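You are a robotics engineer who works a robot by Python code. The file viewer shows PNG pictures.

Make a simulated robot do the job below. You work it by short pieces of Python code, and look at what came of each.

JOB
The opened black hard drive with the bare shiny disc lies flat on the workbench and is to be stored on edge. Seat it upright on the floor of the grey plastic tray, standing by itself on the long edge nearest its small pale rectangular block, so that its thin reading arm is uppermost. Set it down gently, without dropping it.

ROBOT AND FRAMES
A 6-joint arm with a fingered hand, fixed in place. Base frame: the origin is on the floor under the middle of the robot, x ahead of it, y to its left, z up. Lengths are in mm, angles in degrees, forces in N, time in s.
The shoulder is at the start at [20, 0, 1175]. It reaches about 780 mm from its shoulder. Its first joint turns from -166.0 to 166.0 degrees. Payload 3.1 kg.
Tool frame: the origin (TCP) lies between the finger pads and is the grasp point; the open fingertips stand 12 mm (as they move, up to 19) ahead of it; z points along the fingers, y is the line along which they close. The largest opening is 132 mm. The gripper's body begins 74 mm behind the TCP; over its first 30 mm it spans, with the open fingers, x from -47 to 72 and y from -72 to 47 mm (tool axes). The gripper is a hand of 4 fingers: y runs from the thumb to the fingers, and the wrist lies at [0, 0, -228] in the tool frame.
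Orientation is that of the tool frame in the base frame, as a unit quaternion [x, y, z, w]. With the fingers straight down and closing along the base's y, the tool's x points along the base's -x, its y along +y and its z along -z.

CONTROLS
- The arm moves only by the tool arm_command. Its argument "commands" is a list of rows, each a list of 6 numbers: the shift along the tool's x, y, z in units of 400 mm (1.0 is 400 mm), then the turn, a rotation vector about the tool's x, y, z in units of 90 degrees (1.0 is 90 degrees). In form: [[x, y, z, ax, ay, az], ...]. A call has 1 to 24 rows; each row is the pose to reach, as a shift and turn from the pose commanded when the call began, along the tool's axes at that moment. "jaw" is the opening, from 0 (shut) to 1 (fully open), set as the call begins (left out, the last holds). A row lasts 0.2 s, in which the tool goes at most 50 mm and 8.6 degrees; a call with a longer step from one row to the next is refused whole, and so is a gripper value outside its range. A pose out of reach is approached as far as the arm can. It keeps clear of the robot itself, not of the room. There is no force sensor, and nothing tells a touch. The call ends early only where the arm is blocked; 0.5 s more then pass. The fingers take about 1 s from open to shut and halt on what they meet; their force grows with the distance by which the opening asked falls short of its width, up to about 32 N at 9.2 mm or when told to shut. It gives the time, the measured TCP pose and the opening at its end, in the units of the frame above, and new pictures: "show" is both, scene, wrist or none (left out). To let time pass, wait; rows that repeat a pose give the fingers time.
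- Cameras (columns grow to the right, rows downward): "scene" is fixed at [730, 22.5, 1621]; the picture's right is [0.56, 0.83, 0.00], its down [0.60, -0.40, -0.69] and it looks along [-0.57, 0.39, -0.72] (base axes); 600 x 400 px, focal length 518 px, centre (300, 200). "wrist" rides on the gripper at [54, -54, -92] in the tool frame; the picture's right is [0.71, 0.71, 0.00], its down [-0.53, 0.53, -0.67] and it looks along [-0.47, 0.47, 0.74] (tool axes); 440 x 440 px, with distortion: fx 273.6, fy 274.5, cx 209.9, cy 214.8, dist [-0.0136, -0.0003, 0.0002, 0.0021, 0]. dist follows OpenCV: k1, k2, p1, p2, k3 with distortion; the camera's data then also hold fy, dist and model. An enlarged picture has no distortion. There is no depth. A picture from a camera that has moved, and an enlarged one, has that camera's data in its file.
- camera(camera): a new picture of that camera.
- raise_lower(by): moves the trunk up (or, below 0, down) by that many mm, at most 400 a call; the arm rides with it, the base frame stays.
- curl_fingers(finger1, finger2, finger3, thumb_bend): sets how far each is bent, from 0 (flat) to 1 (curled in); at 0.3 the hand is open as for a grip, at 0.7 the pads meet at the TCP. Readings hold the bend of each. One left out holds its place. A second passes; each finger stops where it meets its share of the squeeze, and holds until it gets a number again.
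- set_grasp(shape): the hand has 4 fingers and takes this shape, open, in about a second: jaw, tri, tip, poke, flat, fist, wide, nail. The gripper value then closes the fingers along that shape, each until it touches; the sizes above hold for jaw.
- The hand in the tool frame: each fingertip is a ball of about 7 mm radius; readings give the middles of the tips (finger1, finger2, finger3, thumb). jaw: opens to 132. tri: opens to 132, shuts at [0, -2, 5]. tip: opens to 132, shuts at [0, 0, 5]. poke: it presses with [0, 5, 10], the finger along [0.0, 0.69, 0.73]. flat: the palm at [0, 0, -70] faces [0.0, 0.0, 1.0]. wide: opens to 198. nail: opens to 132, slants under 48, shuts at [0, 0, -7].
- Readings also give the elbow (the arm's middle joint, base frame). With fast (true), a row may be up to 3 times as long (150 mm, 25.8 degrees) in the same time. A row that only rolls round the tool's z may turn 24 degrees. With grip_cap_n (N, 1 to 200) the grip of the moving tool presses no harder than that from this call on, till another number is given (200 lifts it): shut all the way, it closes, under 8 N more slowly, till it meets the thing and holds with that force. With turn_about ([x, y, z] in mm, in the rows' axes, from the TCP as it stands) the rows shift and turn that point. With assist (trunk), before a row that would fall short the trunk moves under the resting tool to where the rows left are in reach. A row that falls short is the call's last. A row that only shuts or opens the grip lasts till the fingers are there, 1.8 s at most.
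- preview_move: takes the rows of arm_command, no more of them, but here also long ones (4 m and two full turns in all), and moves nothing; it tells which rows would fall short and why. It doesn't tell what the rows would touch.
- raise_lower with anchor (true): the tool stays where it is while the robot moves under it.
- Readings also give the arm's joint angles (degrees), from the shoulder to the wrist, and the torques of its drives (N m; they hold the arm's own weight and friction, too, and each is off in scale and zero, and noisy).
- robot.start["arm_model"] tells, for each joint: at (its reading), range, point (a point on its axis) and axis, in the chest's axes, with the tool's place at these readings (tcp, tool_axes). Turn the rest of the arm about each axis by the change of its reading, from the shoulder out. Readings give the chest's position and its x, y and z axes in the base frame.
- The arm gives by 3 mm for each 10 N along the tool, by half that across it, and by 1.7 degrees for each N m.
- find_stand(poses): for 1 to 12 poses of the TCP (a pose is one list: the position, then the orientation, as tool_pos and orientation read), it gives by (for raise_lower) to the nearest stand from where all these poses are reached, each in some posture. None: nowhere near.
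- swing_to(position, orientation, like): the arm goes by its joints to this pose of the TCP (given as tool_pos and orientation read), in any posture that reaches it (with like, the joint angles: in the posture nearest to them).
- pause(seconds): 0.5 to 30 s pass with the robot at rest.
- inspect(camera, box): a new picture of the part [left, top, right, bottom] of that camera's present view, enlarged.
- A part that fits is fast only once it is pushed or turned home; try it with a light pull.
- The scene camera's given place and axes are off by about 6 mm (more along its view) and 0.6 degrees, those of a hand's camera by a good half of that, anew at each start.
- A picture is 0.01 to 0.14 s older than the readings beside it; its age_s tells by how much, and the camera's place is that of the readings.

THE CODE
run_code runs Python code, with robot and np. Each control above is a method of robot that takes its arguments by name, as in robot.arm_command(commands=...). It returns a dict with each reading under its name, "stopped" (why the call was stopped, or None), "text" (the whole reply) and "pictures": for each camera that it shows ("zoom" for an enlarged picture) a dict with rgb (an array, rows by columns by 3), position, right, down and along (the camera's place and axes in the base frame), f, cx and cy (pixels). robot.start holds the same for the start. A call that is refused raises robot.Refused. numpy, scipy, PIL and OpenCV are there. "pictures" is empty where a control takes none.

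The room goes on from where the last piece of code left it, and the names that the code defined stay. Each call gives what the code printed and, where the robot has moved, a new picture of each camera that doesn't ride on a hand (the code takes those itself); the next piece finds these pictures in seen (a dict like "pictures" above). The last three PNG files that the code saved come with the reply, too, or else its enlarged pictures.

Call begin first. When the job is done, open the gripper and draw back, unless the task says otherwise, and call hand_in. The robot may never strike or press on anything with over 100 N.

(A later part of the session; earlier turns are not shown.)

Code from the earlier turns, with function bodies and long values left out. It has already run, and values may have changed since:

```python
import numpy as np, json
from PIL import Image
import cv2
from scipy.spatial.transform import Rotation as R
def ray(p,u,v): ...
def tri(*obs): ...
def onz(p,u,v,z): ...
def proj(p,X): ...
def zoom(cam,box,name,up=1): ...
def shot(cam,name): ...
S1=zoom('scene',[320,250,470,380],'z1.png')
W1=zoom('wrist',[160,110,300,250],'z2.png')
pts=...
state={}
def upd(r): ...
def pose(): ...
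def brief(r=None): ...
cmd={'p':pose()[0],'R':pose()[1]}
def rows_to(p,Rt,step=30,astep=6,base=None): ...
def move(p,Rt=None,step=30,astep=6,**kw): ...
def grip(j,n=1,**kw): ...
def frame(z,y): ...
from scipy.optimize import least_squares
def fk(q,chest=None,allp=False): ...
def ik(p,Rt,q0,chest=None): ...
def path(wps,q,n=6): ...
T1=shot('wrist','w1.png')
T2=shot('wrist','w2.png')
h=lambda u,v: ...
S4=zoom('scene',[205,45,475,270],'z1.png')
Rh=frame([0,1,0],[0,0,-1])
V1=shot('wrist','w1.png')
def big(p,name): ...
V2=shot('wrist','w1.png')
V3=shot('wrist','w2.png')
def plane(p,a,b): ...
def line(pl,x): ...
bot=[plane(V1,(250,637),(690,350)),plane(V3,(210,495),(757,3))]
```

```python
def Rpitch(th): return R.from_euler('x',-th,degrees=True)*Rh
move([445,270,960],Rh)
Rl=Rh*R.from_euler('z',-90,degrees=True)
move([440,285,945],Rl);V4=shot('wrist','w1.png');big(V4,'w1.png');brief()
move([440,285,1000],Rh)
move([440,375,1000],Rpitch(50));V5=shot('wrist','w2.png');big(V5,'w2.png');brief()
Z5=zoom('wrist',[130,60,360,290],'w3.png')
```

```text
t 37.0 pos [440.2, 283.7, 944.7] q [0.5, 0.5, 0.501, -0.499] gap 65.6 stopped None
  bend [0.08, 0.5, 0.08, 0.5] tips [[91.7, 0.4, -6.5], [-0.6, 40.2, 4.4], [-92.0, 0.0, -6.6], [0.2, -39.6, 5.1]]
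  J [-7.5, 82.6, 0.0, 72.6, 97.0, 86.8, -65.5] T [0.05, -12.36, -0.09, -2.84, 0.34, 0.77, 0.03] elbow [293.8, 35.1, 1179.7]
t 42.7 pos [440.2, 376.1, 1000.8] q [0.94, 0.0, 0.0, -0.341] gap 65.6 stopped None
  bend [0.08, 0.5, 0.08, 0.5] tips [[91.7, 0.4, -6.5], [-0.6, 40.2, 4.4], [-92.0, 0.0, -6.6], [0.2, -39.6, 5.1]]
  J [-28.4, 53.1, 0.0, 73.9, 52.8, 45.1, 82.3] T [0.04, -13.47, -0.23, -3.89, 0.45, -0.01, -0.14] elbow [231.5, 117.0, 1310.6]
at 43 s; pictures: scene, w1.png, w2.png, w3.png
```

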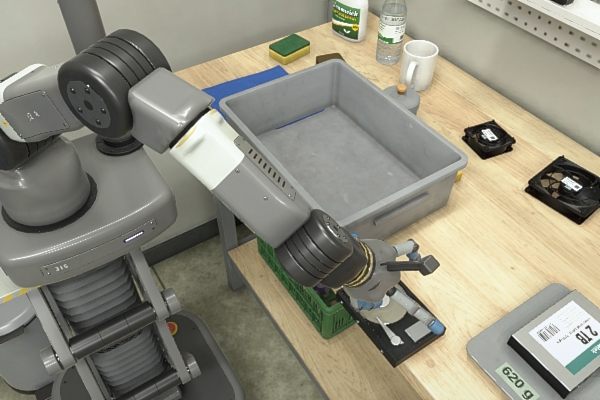

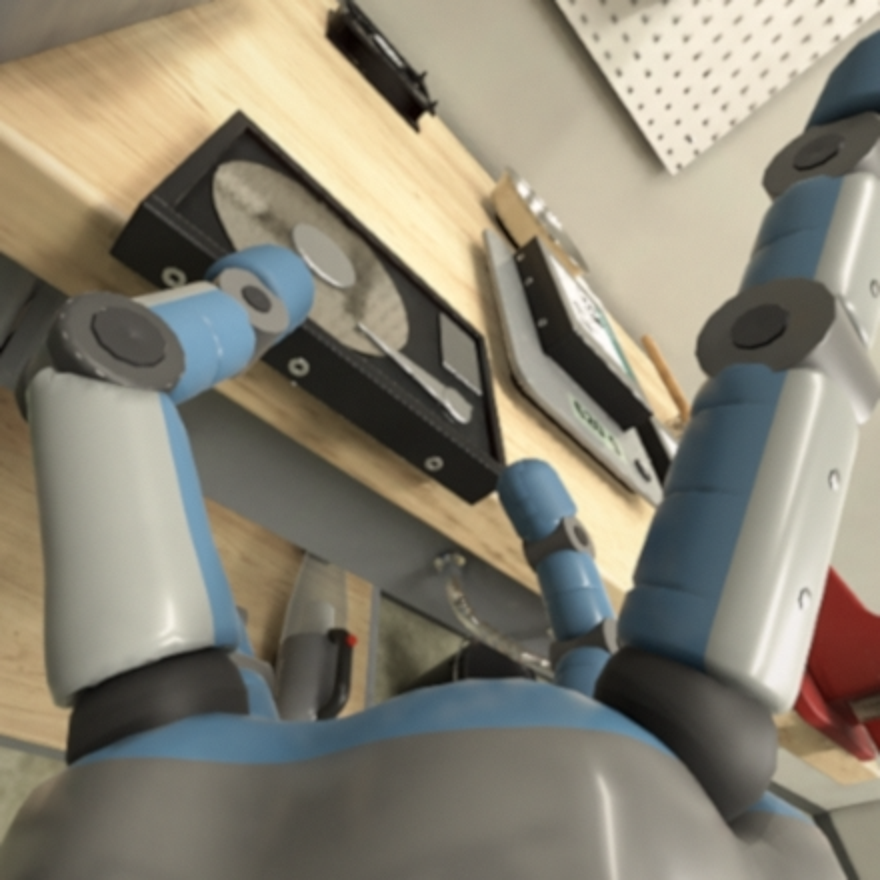

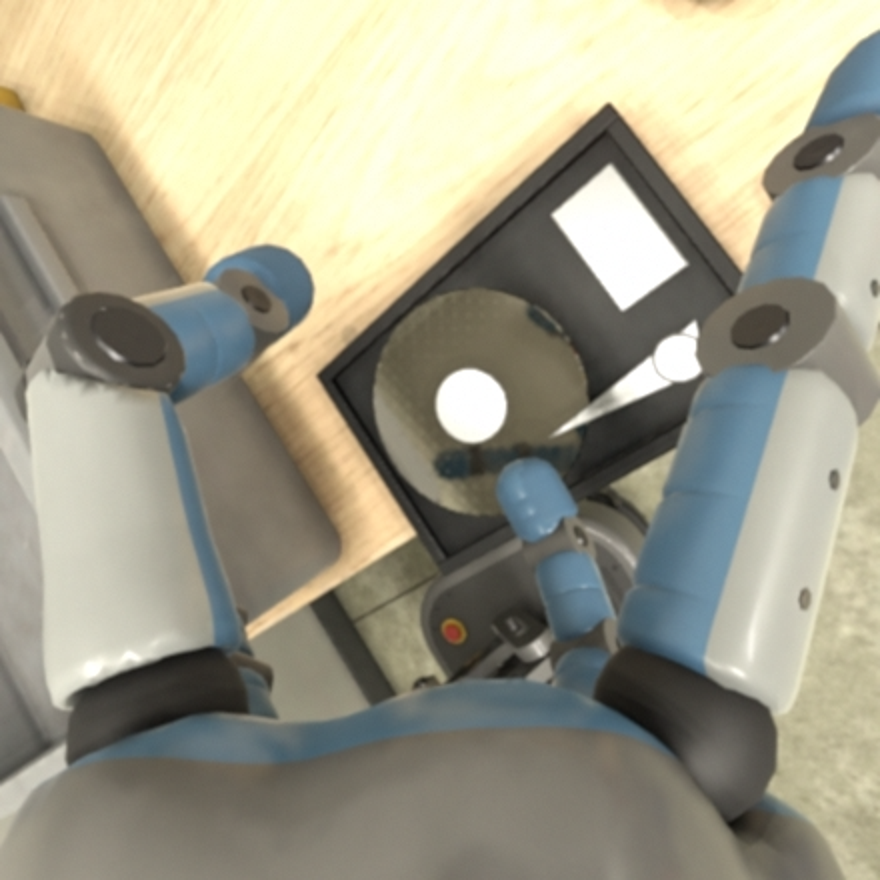

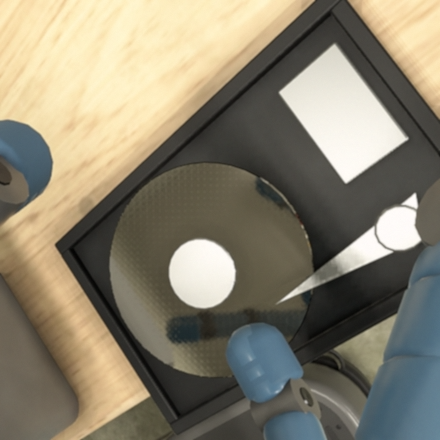

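```python
views={'S1':(S1,'s'),'W1':(W1,'w'),'V1':(V1,'w'),'V2':(V2,'w'),'V3':(V3,'w'),'V4':(V4,'w'),'V5':(V5,'w'),'T1':(T1,'w'),'T2':(T2,'w'),'S4':(S4,'s')}
obs=[]
def add(vn,d,half=True):
    for k,(u,v) in d.items(): obs.append((vn,k,np.array(h(u,v) if half else (u,v),float)))
add('S1',{k:a for k,(a,b) in pts.items()},False);add('W1',{k:b for k,(a,b) in pts.items()},False)
add('S1',{'Dbot':(298,364),'Cbot':(451,262),'k1':(331,246),'k2':(393,208),'k3':(423,243),'k4':(362,281)},False)
add('V1',{'Dbot':(722,257),'D':(688,207),'s3':(619,310),'s2':(461,424),'s1':(377,484),'Abot':(362,509),'A':(327,486),'B':(351,340),'C':(594,115),'tip':(460,339),'hub':(422,334),'k2':(585,143),'k3':(612,177),'k4':(550,227),'k1':(531,189)})
add('V2',{'s1':(500,637),'Abot':(479,654),'A':(447,637),'B':(441,455),'C':(707,267),'tip':(588,507),'k1':(644,339)})
add('V3',{'Dbot':(477,86),'s3':(372,158)})
add('V4',{'Abot':(110,251),'A':(146,200),'B':(240,110),'s1':(174,277),'s2':(298,367),'s3':(434,464),'Dbot':(473,504),'hub':(324,255),'tip':(358,322),'C':(485,336)})
add('V5',{'B':(318,376),'C':(609,102),'hub':(471,405),'tip':(550,437),'k1':(552,215),'k2':(610,165),'k3':(687,264),'k4':(623,310),'piv':(678,358)})
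add('T1',{'f1':(514,352),'f2':(630,349),'fc':(533,459),'Abot':(192,276),'C':(206,471)})
add('T2',{'f1':(351,445),'f2':(450,443),'fc':(388,526)})
add('S4',{'f1':(310,270),'f2':(358,229)},False)
names=sorted({k for _,k,_ in obs})
def corr(p,d,e=None):
    M=np.c_[p['right'],p['down'],p['along']];q=dict(p)
    M2=M@R.from_rotvec(d[3:],degrees=True).as_matrix();pos=p['position']+M@d[:3]
    if e is not None: pos=pos+e[:3];M2=R.from_rotvec(e[3:],degrees=True).as_matrix()@M2
    q.update(position=pos,right=M2[:,0],down=M2[:,1],along=M2[:,2]);return q
X0=np.array([tri(*[(views[vn][0],*uv) for vn,k,uv in obs if k==n])[0] if sum(k==n for _,k,_ in obs)>1 else [512,433,897] for n in names],float)
wv=[k for k,v in views.items() if v[1]=='w']
def cams(x): return {k:(corr(p,x[:6],x[12+6*wv.index(k):18+6*wv.index(k)]) if t=='w' else corr(p,x[6:12])) for k,(p,t) in views.items()}
nb=12+6*len(wv)
def res(x):
    C=cams(x);X=x[nb:].reshape(-1,3);r=[]
    for vn,k,uv in obs: r+=list((proj(C[vn],X[names.index(k)])-uv)/(1.5 if vn in('S1','W1','S4') else .7))
    r+=list(x[:6]/[3,3,3,.3,.3,.3])+list(x[6:12]/[5,5,8,.5,.5,.5])+list(x[12:nb]/np.tile([.5,.5,.5,.1,.1,.1],len(wv)))
    r+=list((X[names.index('Cbot')][:2]-X[names.index('C')][:2])/.5)
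    return np.array(r)
sol=least_squares(res,np.r_[np.zeros(nb),X0.ravel()],loss='soft_l1')
dw,ds=sol.x[:6],sol.x[6:12];print('wrist',dw.round(2),'scene',ds.round(2),'rms',np.sqrt(np.mean(sol.fun**2)))
PX=dict(zip(names,sol.x[nb:].reshape(-1,3).round(1)))
for k,v in PX.items(): print(k,v)
C=cams(sol.x)
for i,(vn,k,uv) in enumerate(obs):
    if np.linalg.norm(sol.fun[2*i:2*i+2])>2.5: print('out',vn,k,sol.fun[2*i:2*i+2].round(1))
bot=[plane(C['V1'],(250,637),(690,350)),plane(C['V3'],(210,495),(757,3)),plane(C['V4'],(5,257),(500,568))]
print('bench lower edge',[line(bot,x) for x in (370,445,520)])
for u,v in [(250,640),(415,536)]: print(onz(C['V5'],*h(u,v),897))
for u,v in [(5,145),(110,222),(600,570)]: print(onz(C['V4'],*h(u,v),897))
print('platter',[onz(C['V5'],*h(u,v),PX['hub'][2]-3) for u,v in [(373,400),(470,288),(590,400),(480,516),(580,470)]])
```

```text
wrist [ 0.36 -2.1  -5.47  0.13  0.06  0.12] scene [-4.54  0.72 -2.94  0.09 -0.17 -0.32] rms 5.944606877841398
A [368.1 329.9 919.2]
Abot [368.1 329.  900.9]
B [368.2 429.5 918.9]
C [514.2 430.  918.5]
Cbot [514.4 430.1 897.3]
D [514.1 329.  919.3]
Dbot [514.2 329.3 900.3]
f1 [243.7 517.4 923.7]
f2 [188.7 582.8 912.6]
fc [305.9 621.  914.5]
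hub [419.  379.5 917.8]
k1 [481.3 413.8 919.2]
k2 [504.  414.1 919.5]
k3 [504.8 375.4 918.4]
k4 [482.1 374.9 918.7]
piv [487.  352.1 919.3]
s1 [383.8 328.2 906.8]
s2 [425.8 328.  906.7]
s3 [486.4 328.  906.9]
tip [437.6 353.5 918.2]
out S1 k1 [ 38.6 -26.3]
out S1 k2 [18.7 20.9]
out S1 k3 [-39.8  25.4]
out S1 k4 [-20.4 -23.1]
out V1 k2 [-3.5  0.3]
out T1 f1 [ 1.4 -2.2]
out T2 f1 [-3.4  0.6]
out S4 f1 [38.2  0.1]
out S4 f2 [14.6 -2.6]
bench lower edge [array([344.4, 864.7]), array([346.4, 863.8]), array([348.5, 863. ])]
[211.7 347.6 897. ]
[350.6 347.9 897. ]
[333.2 346.1 897. ]
[362.3 345.9 897. ]
[620.1 351.  897. ]
platter [array([382.1, 406.2, 914.8]), array([443.7, 415.2, 914.8]), array([456.1, 356.4, 914.8]), array([394.6, 341.8, 914.8]), array([438.9, 337.4, 914.8])]
at 43 s; pictures: none, as the robot has not moved
```

```python
obs=[o for o in obs if o[0]!='S4' and not(o[0]=='S1' and o[1][0]=='k')]
add('S1',{'k4':(331,246),'k1':(393,208),'k2':(423,243),'k3':(362,281)},False)
sol=least_squares(res,sol.x,loss='soft_l1')
dw,ds=sol.x[:6],sol.x[6:12];print('wrist',dw.round(2),'scene',ds.round(2),'rms',np.sqrt(np.mean(sol.fun**2)))
PX=dict(zip(names,sol.x[nb:].reshape(-1,3).round(1)))
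for k,v in PX.items(): print(k,v)
C=cams(sol.x)
print(sol.x[12:nb].reshape(-1,6).round(2))
bot=[plane(C['V1'],(250,637),(690,350)),plane(C['V3'],(210,495),(757,3)),plane(C['V4'],(5,257),(500,568))]
print('bench lower edge',[line(bot,x) for x in (370,445,520)])
for u,v in [(250,640),(415,536)]: print(onz(C['V5'],*h(u,v),899))
for u,v in [(5,145),(110,222),(600,570)]: print(onz(C['V4'],*h(u,v),899))
print('f in S4',proj(C['S4'],PX['f1']),proj(C['S4'],PX['f2']))
# rectified top view
def ortho(p,z,x0=350,x1=530,y0=315,y1=445,s=5):
    xs=np.arange(x0,x1,1/s);ys=np.arange(y1,y0,-1/s);G=np.stack(list(np.meshgrid(xs,ys))+[np.full((len(ys),len(xs)),z)],-1).reshape(-1,3)
    uv=proj(p,G).astype(np.float32).reshape(2,len(ys),len(xs));im=cv2.remap(p['rgb'],uv[0],uv[1],cv2.INTER_CUBIC)
    im=(255*(im/255.)**.6).astype(np.uint8)
    for x in range(x0,x1,10):
        cv2.line(im,((x-x0)*s,0),((x-x0)*s,8),(255,0,0));cv2.putText(im,str(x),((x-x0)*s,20),0,.35,(255,0,0))
    for y in range(int(np.ceil(y0/10)*10),y1,10):
        cv2.line(im,(0,(y1-y)*s),(8,(y1-y)*s),(255,0,0));cv2.putText(im,str(y),(10,(y1-y)*s),0,.35,(255,0,0))
    return im
Image.fromarray(ortho(C['V5'],918.5)).save('o1.png');Image.fromarray(ortho(C['S1'],918.5)).save('o2.png')
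```

```text
wrist [ 0.02 -1.95 -5.04  0.13  0.14  0.14] scene [-0.03  0.14  1.08 -0.06 -0.54 -0.6 ] rms 0.49346149736479294
A [368.3 329.4 919.3]
Abot [368.2 328.7 901. ]
B [368.3 428.9 918.9]
C [513.8 429.4 918.8]
Cbot [513.8 429.4 898.3]
D [513.7 329.1 919.2]
Dbot [513.9 329.4 900.2]
f1 [253.8 530.9 904.8]
f2 [191.  588.5 906.9]
fc [310.4 627.3 908.2]
hub [418.9 379.1 917.8]
k1 [481.2 414.3 918.7]
k2 [504.4 414.1 918.1]
k3 [504.4 374.5 918.6]
k4 [481.5 374.5 919.1]
piv [486.7 351.8 919.6]
s1 [383.9 327.9 906.9]
s2 [425.7 327.8 906.7]
s3 [486.1 328.  906.9]
tip [437.4 353.2 918.3]
[[ 0.1  -0.   -0.07 -0.   -0.01  0.  ]
 [-0.33 -0.09  0.23  0.01  0.03  0.03]
 [ 0.09  0.15 -0.35 -0.01 -0.03  0.  ]
 [-0.17 -0.05  0.1   0.01 -0.    0.02]
 [ 0.05 -0.2   0.04 -0.    0.01 -0.01]
 [ 0.43  0.14  0.05  0.02 -0.05 -0.04]
 [-0.15 -0.01 -0.09 -0.01  0.04  0.  ]
 [ 0.01  0.05  0.06  0.03 -0.02  0.01]]
bench lower edge [array([344.5, 864.6]), array([346.5, 863.8]), array([348.5, 862.9])]
[214.8 347.5 899. ]
[352.  347.7 899. ]
[334.4 343.  899. ]
[362.9 342.8 899. ]
[615.2 347.9 899. ]
f in S4 [383.57114053 281.8975535 ] [387.46784425 226.51230602]
at 43 s; pictures: o1.png, o2.png
```

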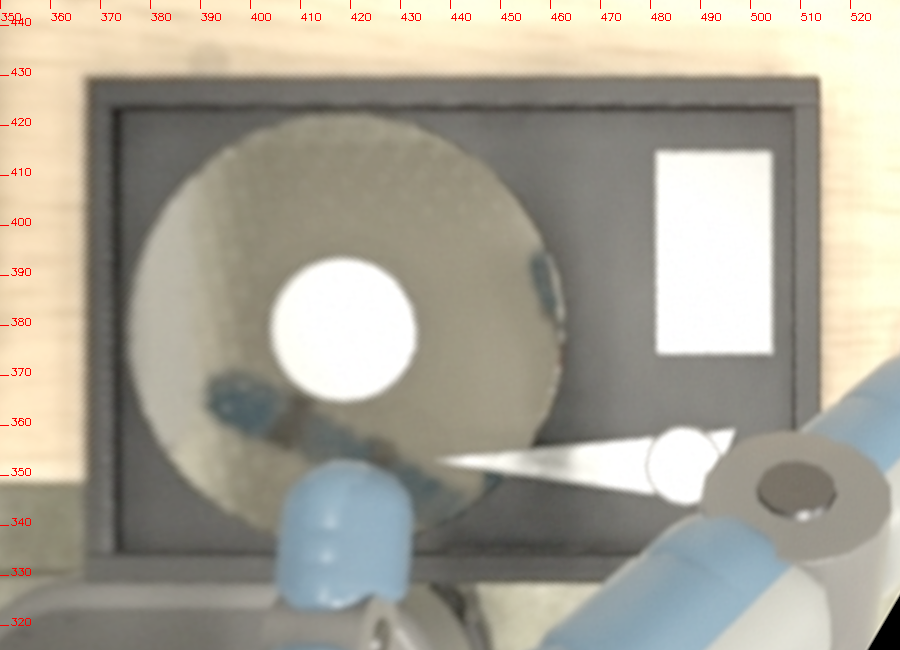

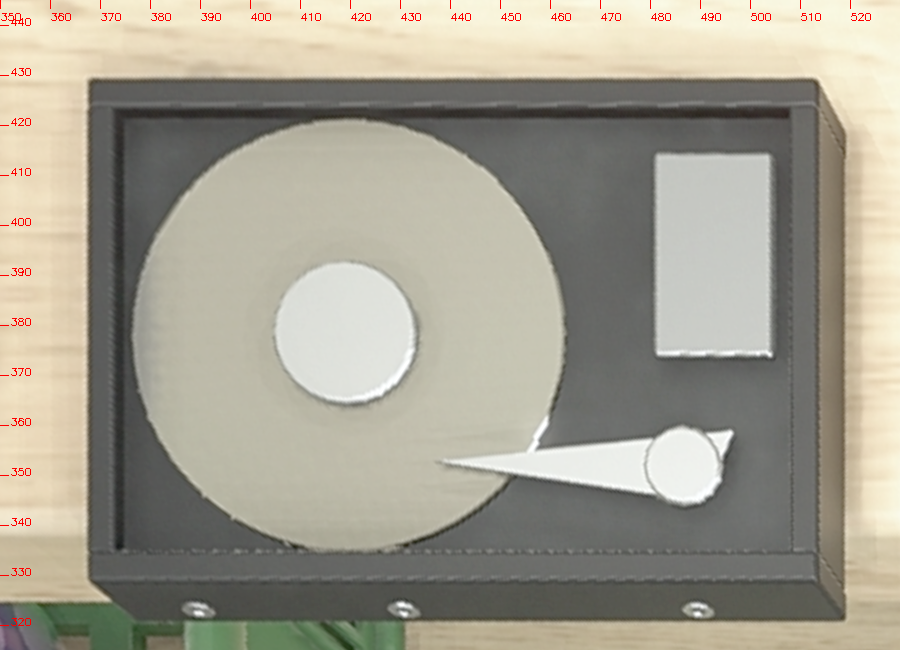

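```python
move([446,290,1000],Rh)
move([446,290,909.5],Rh);brief()
grip(0.15,n=6);brief()
G0=shot('wrist','w1.png');big(G0,'w1.png')
grip(0.29,n=6);brief()
move([446,318,909.5],Rh,step=10);brief()
G1=shot('wrist','w2.png');big(G1,'w2.png')
zoom('scene',[310,280,430,380],'z1.png');
```

```text
t 46.0 pos [445.9, 289.2, 912.3] q [-0.705, 0.0, 0.001, 0.71] gap 65.6 stopped None
  bend [0.08, 0.5, 0.08, 0.5] tips [[91.7, 0.4, -6.5], [-0.6, 40.2, 4.4], [-92.0, 0.0, -6.6], [0.2, -39.6, 5.1]]
  J [-8.1, 91.1, 0.0, 61.4, 97.4, 86.7, 27.2] T [-0.4, -13.21, -0.22, -3.06, 0.46, 0.55, -0.15] elbow [292.9, 38.6, 1134.7]
t 48.4 pos [445.9, 289.2, 912.7] q [-0.705, 0.0, -0.001, 0.709] gap 20.3 stopped None
  bend [0.06, 0.64, 0.06, 0.64] tips [[97.0, -0.7, -8.6], [-0.3, 16.6, 4.9], [-95.3, 0.2, -9.5], [-0.1, -16.6, 4.7]]
  J [-8.1, 90.9, 0.0, 61.6, 97.5, 86.6, 27.1] T [-0.15, -12.88, -0.15, -3.05, 0.36, 0.62, -0.15] elbow [291.7, 40.1, 1135.6]
t 50.2 pos [445.9, 289.2, 912.7] q [-0.705, 0.0, -0.001, 0.709] gap 37.8 stopped None
  bend [0.06, 0.59, 0.06, 0.58] tips [[97.0, -0.7, -8.6], [0.6, 25.9, 5.3], [-95.3, 0.2, -9.5], [0.4, -25.5, 4.7]]
  J [-8.1, 90.9, 0.0, 61.6, 97.5, 86.6, 27.1] T [-0.07, -13.02, -0.55, -2.98, 0.35, 0.66, -0.12] elbow [291.7, 40.1, 1135.6]
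t 51.2 pos [445.7, 319.5, 908.6] q [-0.705, 0.001, 0.0, 0.709] gap 37.8 stopped None
  bend [0.06, 0.59, 0.06, 0.58] tips [[97.0, -0.7, -8.6], [0.6, 25.9, 5.3], [-95.3, 0.2, -9.5], [0.4, -25.5, 4.7]]
  J [-12.0, 92.3, 0.0, 58.9, 100.8, 84.6, 28.1] T [-0.05, -12.8, -0.29, -2.95, 0.38, 0.64, -0.1] elbow [285.2, 57.5, 1131.5]
at 51 s; pictures: scene, w1.png, w2.png, z1.png
```

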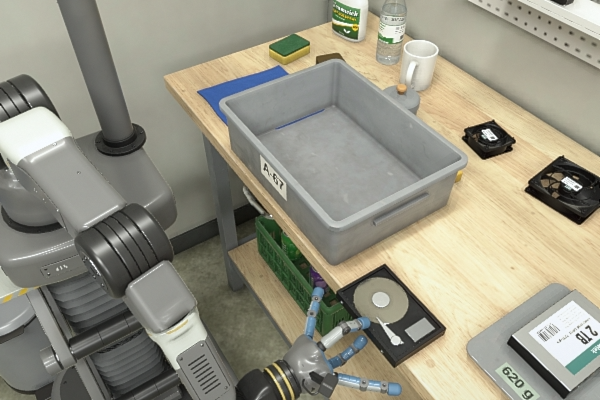

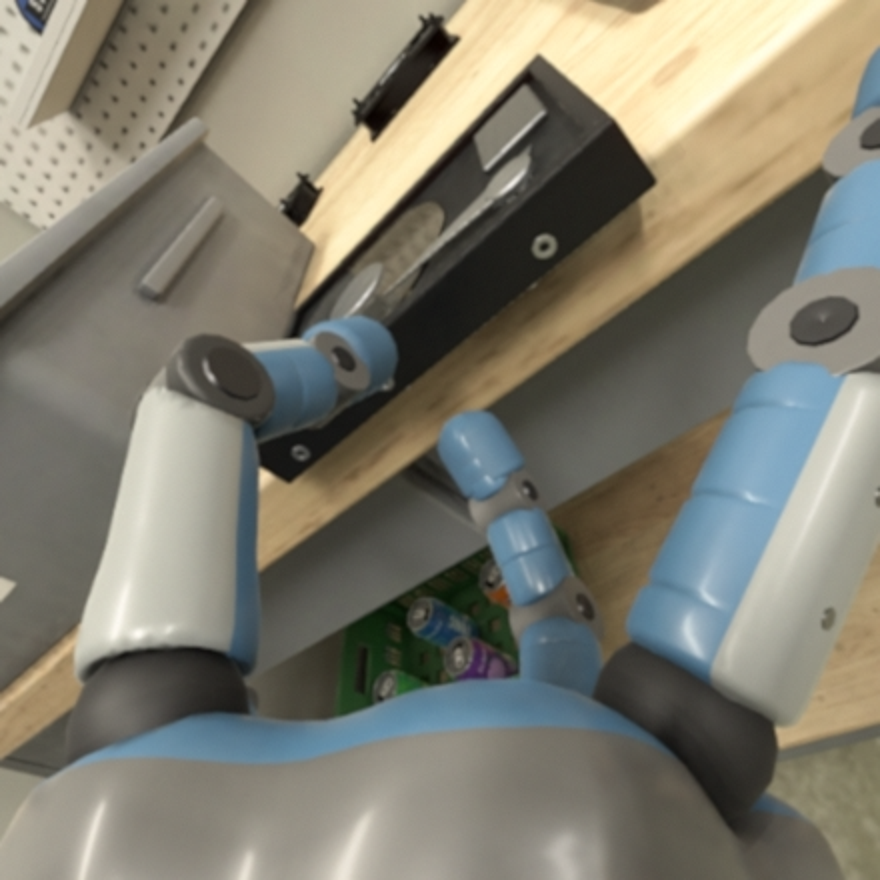

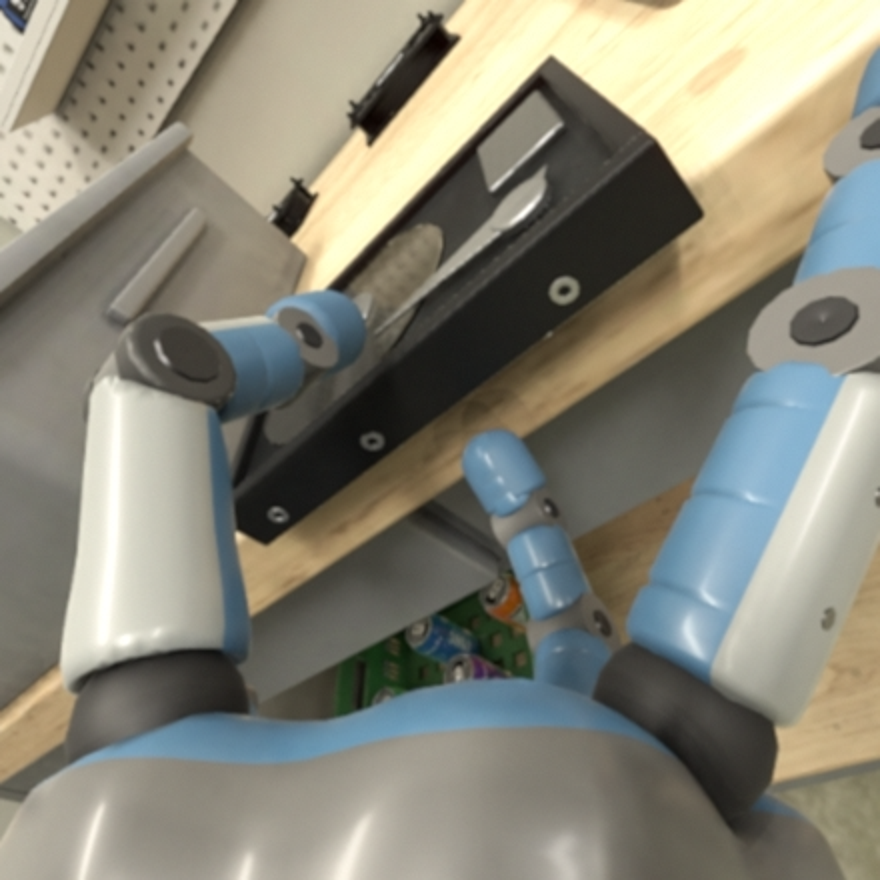

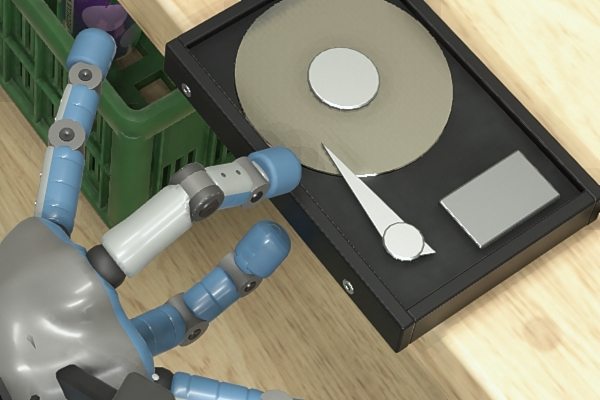

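```python
def tipsW():
    p,Rt=pose();return p+Rt.apply(np.array(state['fingertips']))
def box_pts(c,Rb,hs=(73,50.2,9.6)):
    return np.array([c+Rb.apply(np.array(hs)*[i,j,k]) for i in(-1,1) for j in(-1,1) for k in(-1,1)])
BOX0=box_pts(np.array([441,379.2,909.6]),R.identity())
def overlay(p,d,name,box=None,sc=1,extra=()):
    q=corr(p,d);im=cv2.resize(p['rgb'],None,fx=sc,fy=sc,interpolation=cv2.INTER_CUBIC)
    f=lambda X:tuple(int(round(v*16)) for v in (proj(q,X)+.5)*sc-.5)
    for t in list(tipsW()):
        dd=(t-q['position'])@q['along'];cv2.circle(im,f(t),int(16*7*q['f']*sc/dd),(255,0,0),1,cv2.LINE_AA,4)
    if box is not None:
        for i in range(8):
            for b in (1,2,4):
                if not i&b: cv2.line(im,f(box[i]),f(box[i|b]),(0,255,0),1,cv2.LINE_AA,4)
    for a,b in extra: cv2.line(im,f(a),f(b),(255,255,0),1,cv2.LINE_AA,4)
    Image.fromarray(im).save(name)
EDGE=[([360,347.5,900],[520,347.5,900]),([360,347.5,864],[520,347.5,864])]
overlay(G1,dw,'w1.png',BOX0,2,EDGE)
Z=zoom('scene',[310,280,430,380],'z1.png');overlay(Z,ds,'z1.png',BOX0,1.5,EDGE)
print(tipsW())
```

```text
[[542.68859486 310.7593751  909.11375453]
 [446.2709867  324.94562287 882.72956966]
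 [350.38643363 310.13570566 908.48144016]
 [446.14263129 324.05506013 934.1255853 ]]
at 51 s; pictures: w1.png, z1.png
```

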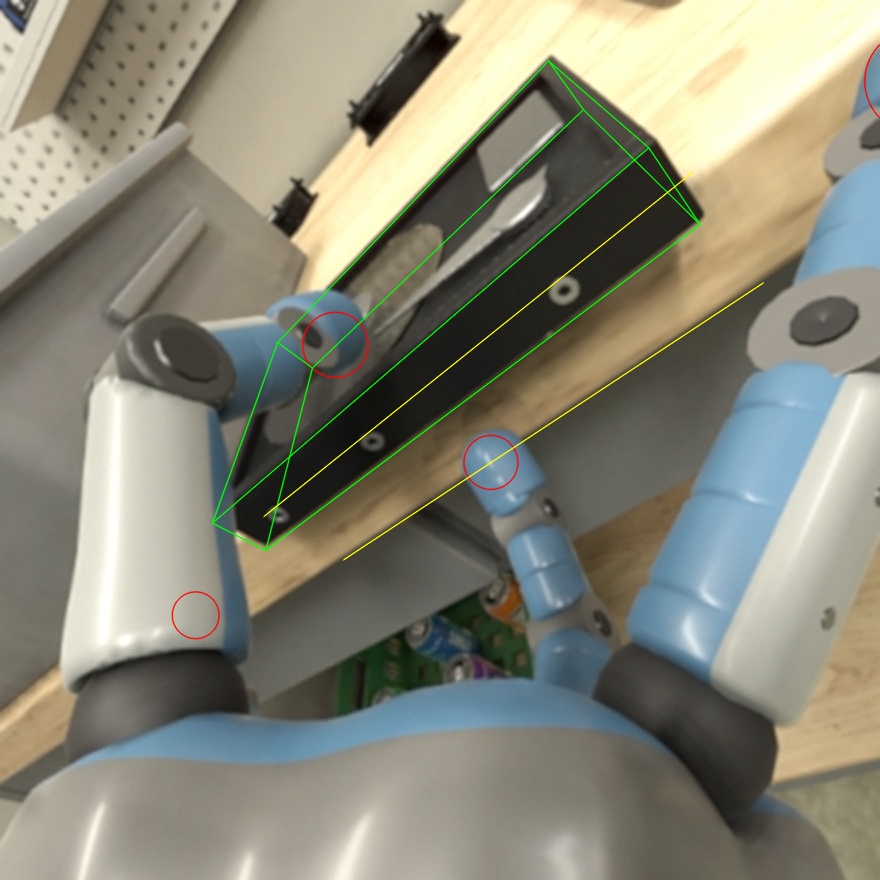

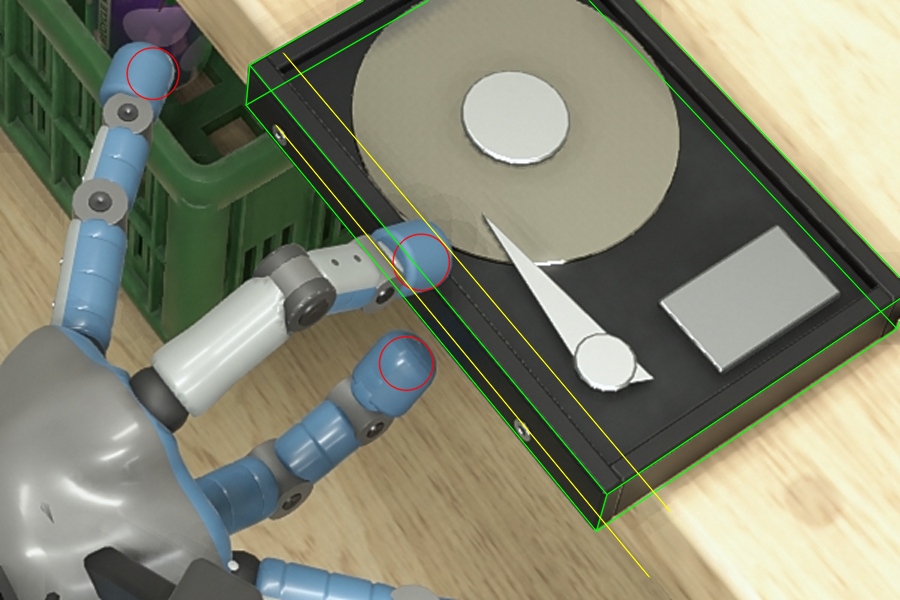

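```python
move([447,328,909.5],Rh,step=4);brief()
err=pose()[0]-cmd['p'];print(err)
move([447,333.8-err[1],909.5],Rh,step=2);brief()
G2=shot('wrist','w1.png');overlay(G2,dw,'w1.png',BOX0,2,EDGE)
Z=zoom('scene',[330,290,430,360],'z1.png');overlay(Z,ds,'z1.png',BOX0,1.5,EDGE)
print(tipsW())
```

```text
t 52.2 pos [446.5, 327.8, 908.9] q [-0.704, 0.002, 0.0, 0.71] gap 37.8 stopped None
  bend [0.06, 0.59, 0.06, 0.58] tips [[97.0, -0.7, -8.6], [0.6, 25.9, 5.3], [-95.3, 0.2, -9.5], [0.4, -25.5, 4.7]]
  J [-13.1, 93.0, 0.0, 57.1, 101.7, 83.9, 29.2] T [-0.21, -13.6, -0.54, -3.11, 0.37, 0.59, -0.08] elbow [287.5, 62.4, 1129.8]
[-0.5 -0.2 -0.6]
t 53.4 pos [444.9, 334.7, 911.3] q [-0.705, 0.001, -0.001, 0.709] gap 37.8 stopped None
  bend [0.06, 0.59, 0.06, 0.58] tips [[97.0, -0.7, -8.6], [0.6, 25.9, 5.3], [-95.3, 0.2, -9.5], [0.4, -25.5, 4.7]]
  J [-13.9, 92.9, 0.0, 57.1, 102.4, 83.4, 29.2] T [-0.3, -12.7, -0.35, -3.4, 0.43, 0.57, -0.14] elbow [284.5, 66.6, 1127.8]
[[541.87527838 325.82181557 911.95055676]
 [445.51519764 340.14472986 885.43039528]
 [349.57350906 325.47090871 911.04701813]
 [445.31308982 339.25450432 936.82617964]]
at 53 s; pictures: scene, w1.png, z1.png
```

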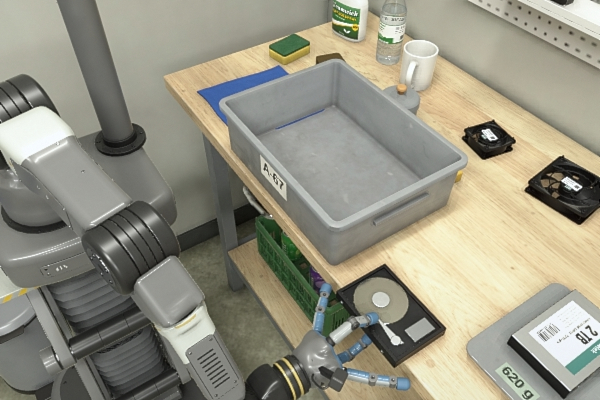

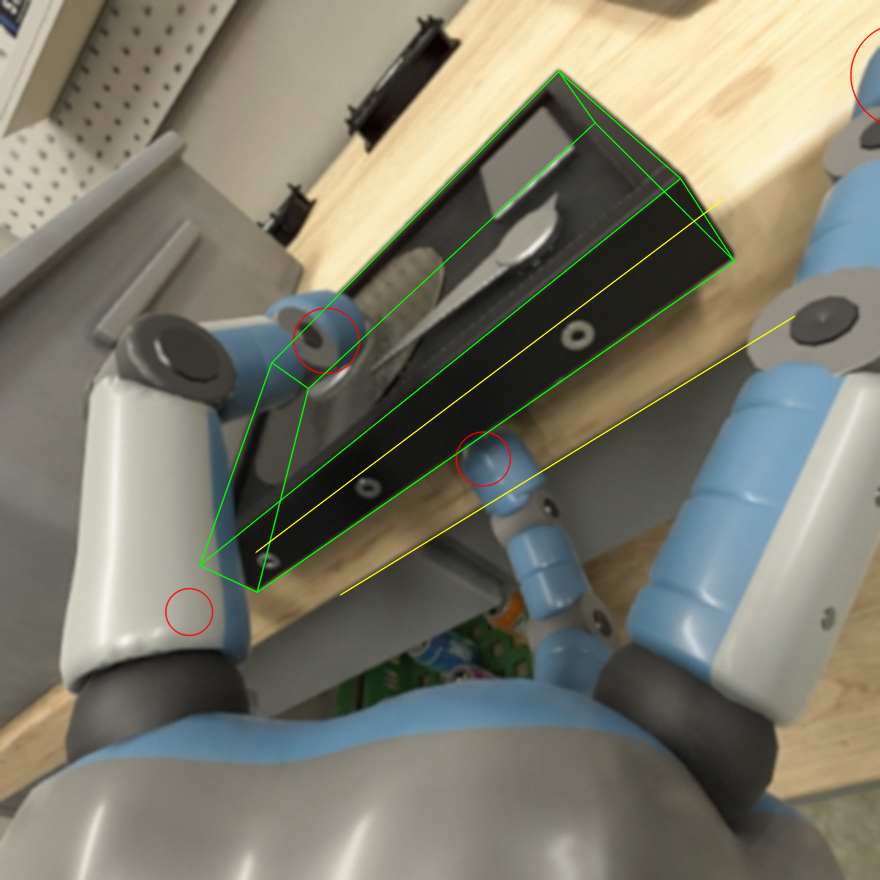

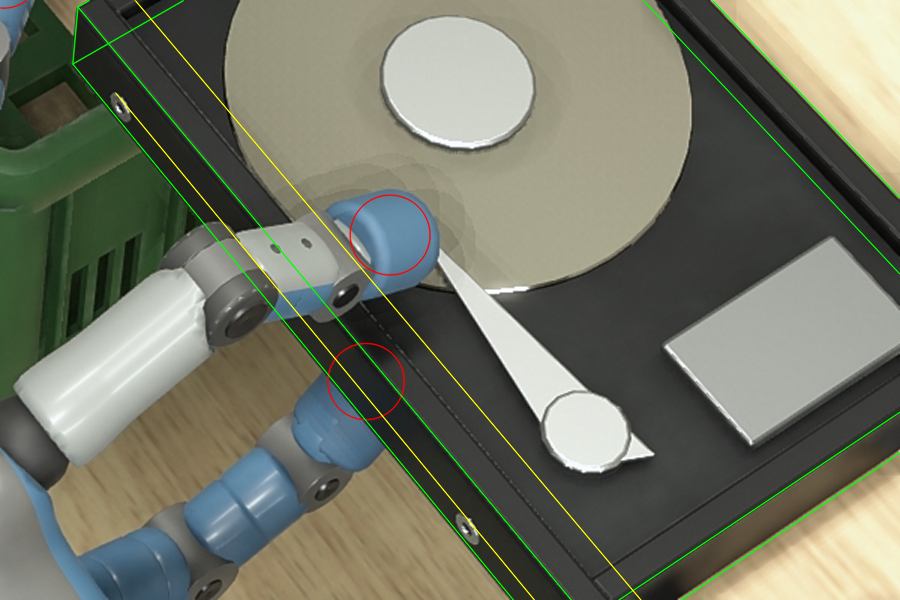

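```python
r=robot.camera(camera='wrist');print(r['text'], r.keys())
upd(robot.pause(seconds=1));brief()
G2=shot('wrist','w1.png');overlay(G2,dw,'w1.png',BOX0,2,EDGE)
print(tipsW(), cmd['p'])
```

```text
taken dict_keys(['stopped', 'text', 'taken', 'pictures'])
t 54.4 pos [444.9, 334.8, 911.3] q [-0.704, 0.0, -0.001, 0.71] gap 37.8 stopped None
  bend [0.06, 0.59, 0.06, 0.58] tips [[97.0, -0.7, -8.6], [0.6, 25.9, 5.3], [-95.3, 0.2, -9.5], [0.4, -25.5, 4.7]]
  J [-13.9, 92.9, 0.0, 57.1, 102.4, 83.4, 29.2] T [0.04, -12.96, -0.28, -3.29, 0.34, 0.65, -0.07] elbow [284.5, 66.6, 1127.8]
[[541.88669944 326.05659952 912.0635971 ]
 [445.54425172 340.3187235  885.44678684]
 [349.58709495 325.43741299 910.8851567 ]
 [445.27039842 339.28288016 936.83951038]] [447.  334.  909.5]
at 54 s; pictures: scene, w1.png
```

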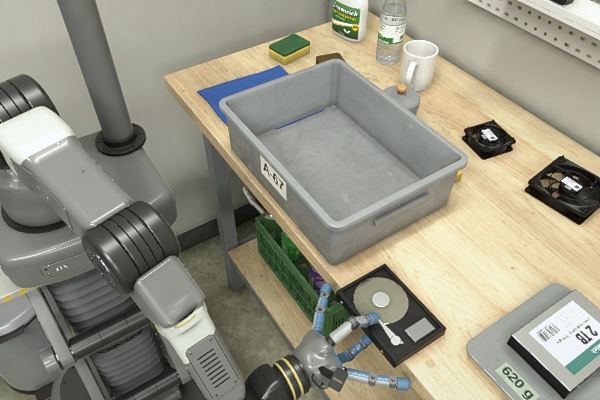

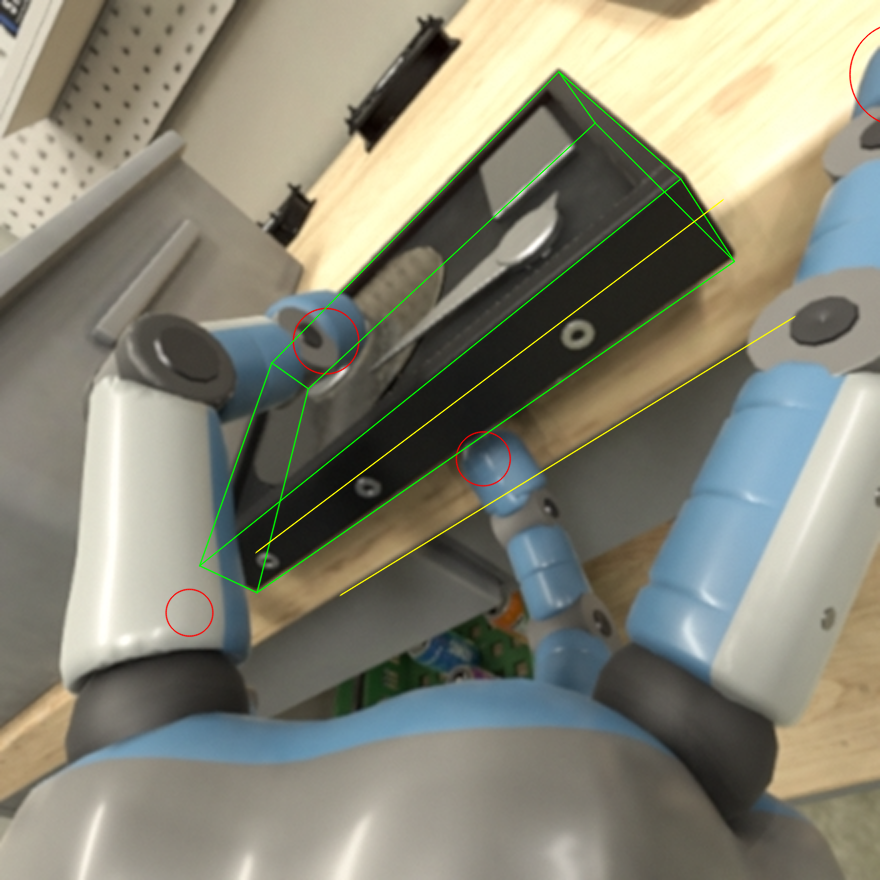

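```python
print('tool from cam',G2['position']-pose()[1].apply([54,-54,-92]))
grip(0.0,n=6,grip_cap_n=7);brief()
G3=shot('wrist','w1.png');overlay(G3,dw,'w1.png',BOX0,2,EDGE)
Z=zoom('scene',[330,290,430,360],'z1.png');overlay(Z,ds,'z1.png',BOX0,1.5,EDGE)
print(tipsW())
```

```text
tool from cam [447.00638241 333.73150842 910.50678602]
t 56.9 pos [444.8, 334.8, 910.8] q [-0.706, -0.001, -0.001, 0.709] gap 16.1 stopped None
  bend [0.24, 0.65, 0.17, 0.64] tips [[79.0, -0.1, 1.9], [-0.4, 14.3, 5.4], [-85.6, -0.5, -2.1], [-0.5, -14.3, 5.1]]
  J [-13.9, 93.0, 0.0, 57.0, 102.3, 83.4, 29.2] T [-0.12, -14.73, -0.11, -3.58, 0.71, 0.93, -0.16] elbow [284.5, 66.6, 1127.8]
[[523.79939028 336.69908542 911.13137529]
 [444.440393   340.2605895  896.52195234]
 [359.19894118 332.69841178 911.04911174]
 [444.25954767 339.8393215  925.12002619]]
at 57 s; pictures: scene, w1.png, z1.png
```

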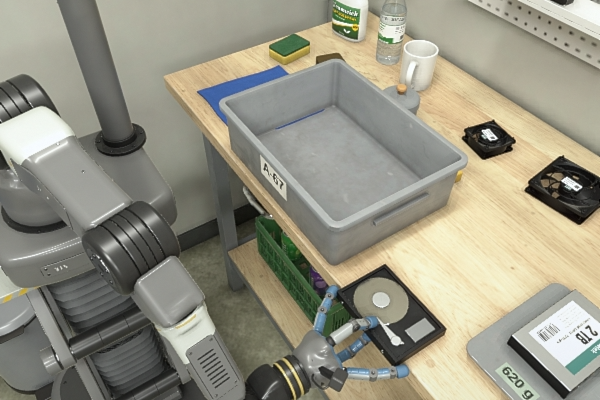

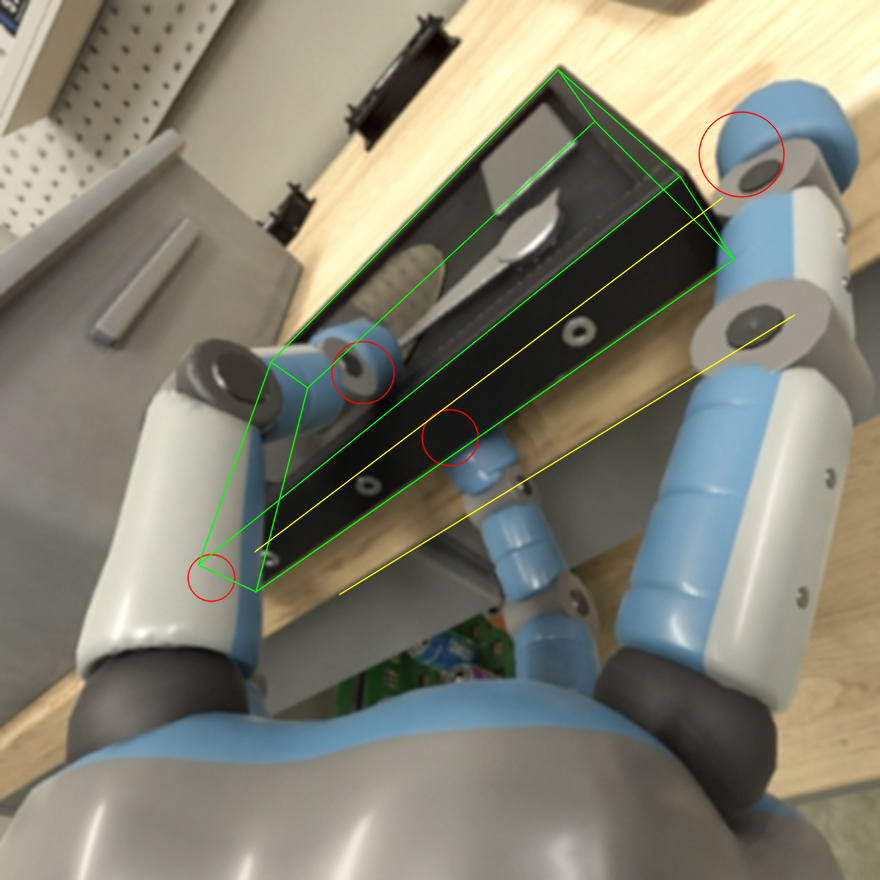

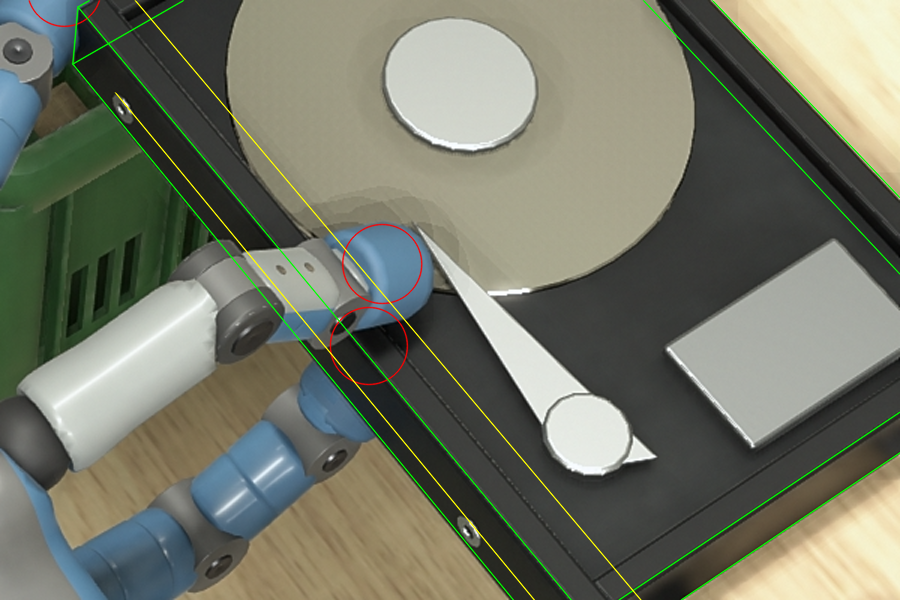

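```python
grip(0.0,n=5,grip_cap_n=18);brief()
grip(0.0,n=5,grip_cap_n=200);brief()
G4=shot('wrist','w1.png');overlay(G4,dw,'w1.png',BOX0,2,EDGE)
Z=zoom('scene',[315,255,465,385],'z1.png');overlay(Z,ds,'z1.png',BOX0,1.5,EDGE)
print(tipsW())
```

```text
t 58.1 pos [445.0, 334.9, 910.8] q [-0.706, -0.001, -0.001, 0.709] gap 15.3 stopped None
  bend [0.26, 0.66, 0.17, 0.65] tips [[76.2, -0.2, 3.4], [-0.5, 14.5, 4.9], [-85.6, -0.5, -2.1], [-0.5, -13.9, 5.1]]
  J [-13.9, 92.9, 0.0, 57.2, 102.4, 83.4, 29.1] T [0.08, -14.1, -0.24, -3.71, 0.5, 1.13, -0.08] elbow [284.5, 66.6, 1127.8]
t 59.6 pos [444.9, 335.1, 910.9] q [-0.706, -0.001, -0.001, 0.709] gap 16.0 stopped None
  bend [0.26, 0.66, 0.17, 0.65] tips [[76.2, -0.2, 3.4], [0.0, 12.6, 4.8], [-85.6, -0.5, -2.1], [-0.6, -13.3, 4.4]]
  J [-13.9, 92.9, 0.0, 57.2, 102.4, 83.3, 29.1] T [0.37, -13.9, -0.24, -3.71, 0.52, 0.94, -0.11] elbow [287.0, 67.9, 1130.3]
[[521.0991098  338.49866469 911.32981923]
 [444.93558938 339.95338406 898.32051684]
 [359.29894118 332.99841178 911.14911174]
 [444.2623791  339.44356865 924.21678831]]
at 60 s; pictures: scene, w1.png, z1.png
```

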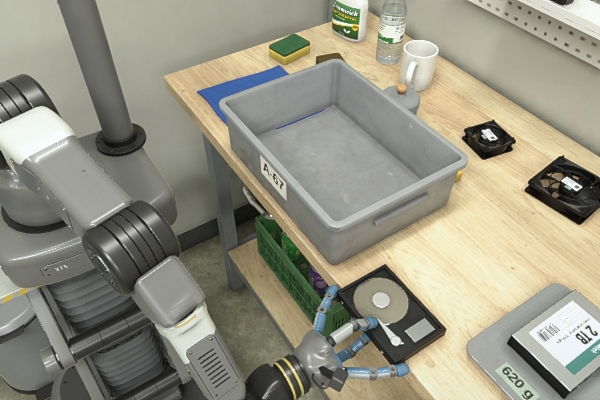

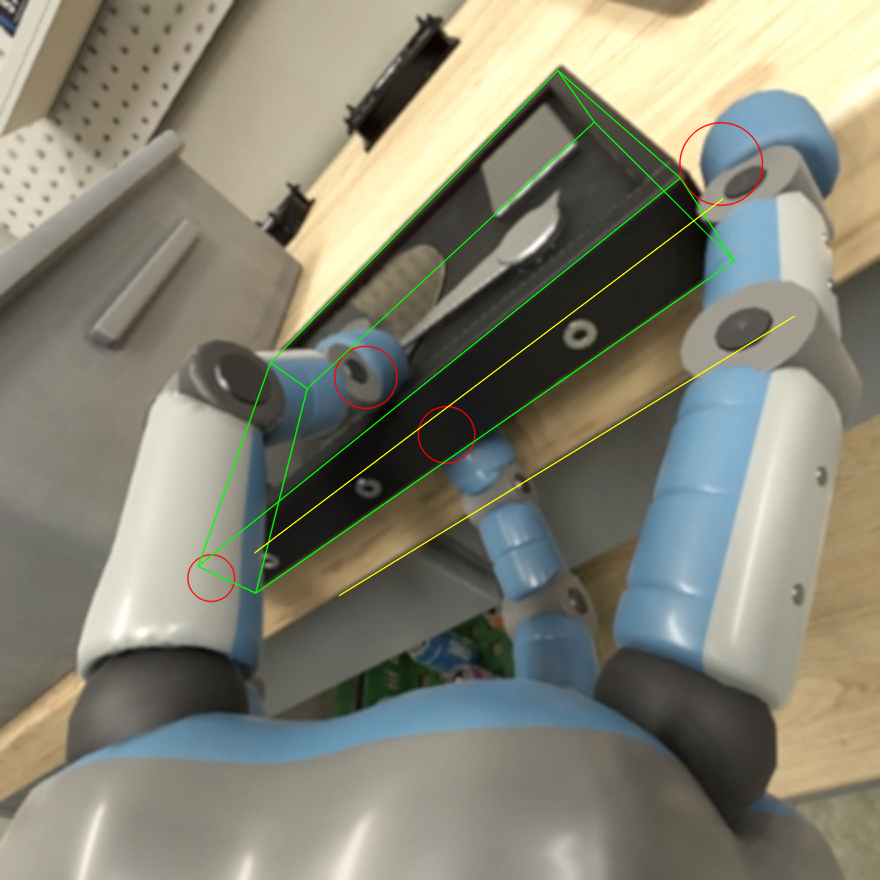

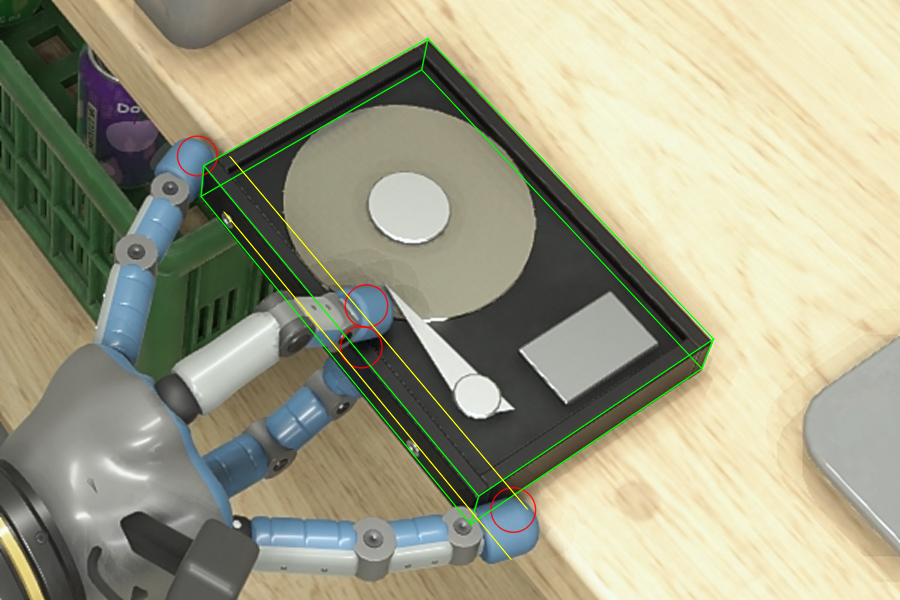

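```python
Pg=cmd['p'].copy();Rg=cmd['R']
BOXT=Rg.inv().apply(BOX0+[0.5,0,0]-Pg)   # drive in tool frame
def boxnow(): return cmd['p']+cmd['R'].apply(BOXT)
PIV=np.array([447,429.4,900.])
def traj(poses,**kw):
    p0,R0=cmd['p'],cmd['R']
    rows=[list(R0.inv().apply(p-p0)/400)+list((R0.inv()*Rt).as_rotvec(degrees=True)/90) for p,Rt in poses]
    r=upd(robot.arm_command(commands=rows,**kw))
    if r['stopped']: print('STOPPED',r['text']);cmd['p'],cmd['R']=pose()
    else: cmd['p'],cmd['R']=np.array(poses[-1][0],float),poses[-1][1]
    return r
def pivpose(th):
    Q=R.from_euler('x',-th,degrees=True);return PIV+Q.apply(Pg-PIV),Q*Rg
def look(box=(300,220,480,385)):
    G=shot('wrist','w1.png');Rt=pose()[1]
    pt=G['position']-Rt.apply([54,-54,-92]);print('tool from cam',pt.round(1),'cmd',cmd['p'].round(1))
    B=pt+Rt.apply(BOXT)
    overlay(G,dw,'w1.png',B,2)
    Z=zoom('scene',list(box),'z1.png');overlay(Z,ds,'z1.png',B,1.5);return G,Z
traj([pivpose(t) for t in np.arange(1,12.1,1)]);brief();G5,Z5=look()
```

```text
t 62.5 pos [445.7, 338.0, 930.1] q [0.775, 0.0, 0.0, -0.632] gap 16.6 stopped None
  bend [0.26, 0.66, 0.17, 0.65] tips [[76.2, -0.2, 3.4], [0.0, 12.6, 4.8], [-85.6, -0.5, -2.1], [-0.6, -13.3, 4.4]]
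  J [-15.0, 78.7, 0.0, 71.7, 97.2, 72.4, 30.0] T [-0.75, -15.01, -0.02, -3.59, 0.59, 1.14, -0.07] elbow [285.7, 70.5, 1194.8]
tool from cam [447.4 339.1 930.2] cmd [447.  338.1 929.1]
at 62 s; pictures: scene, w1.png, z1.png
```

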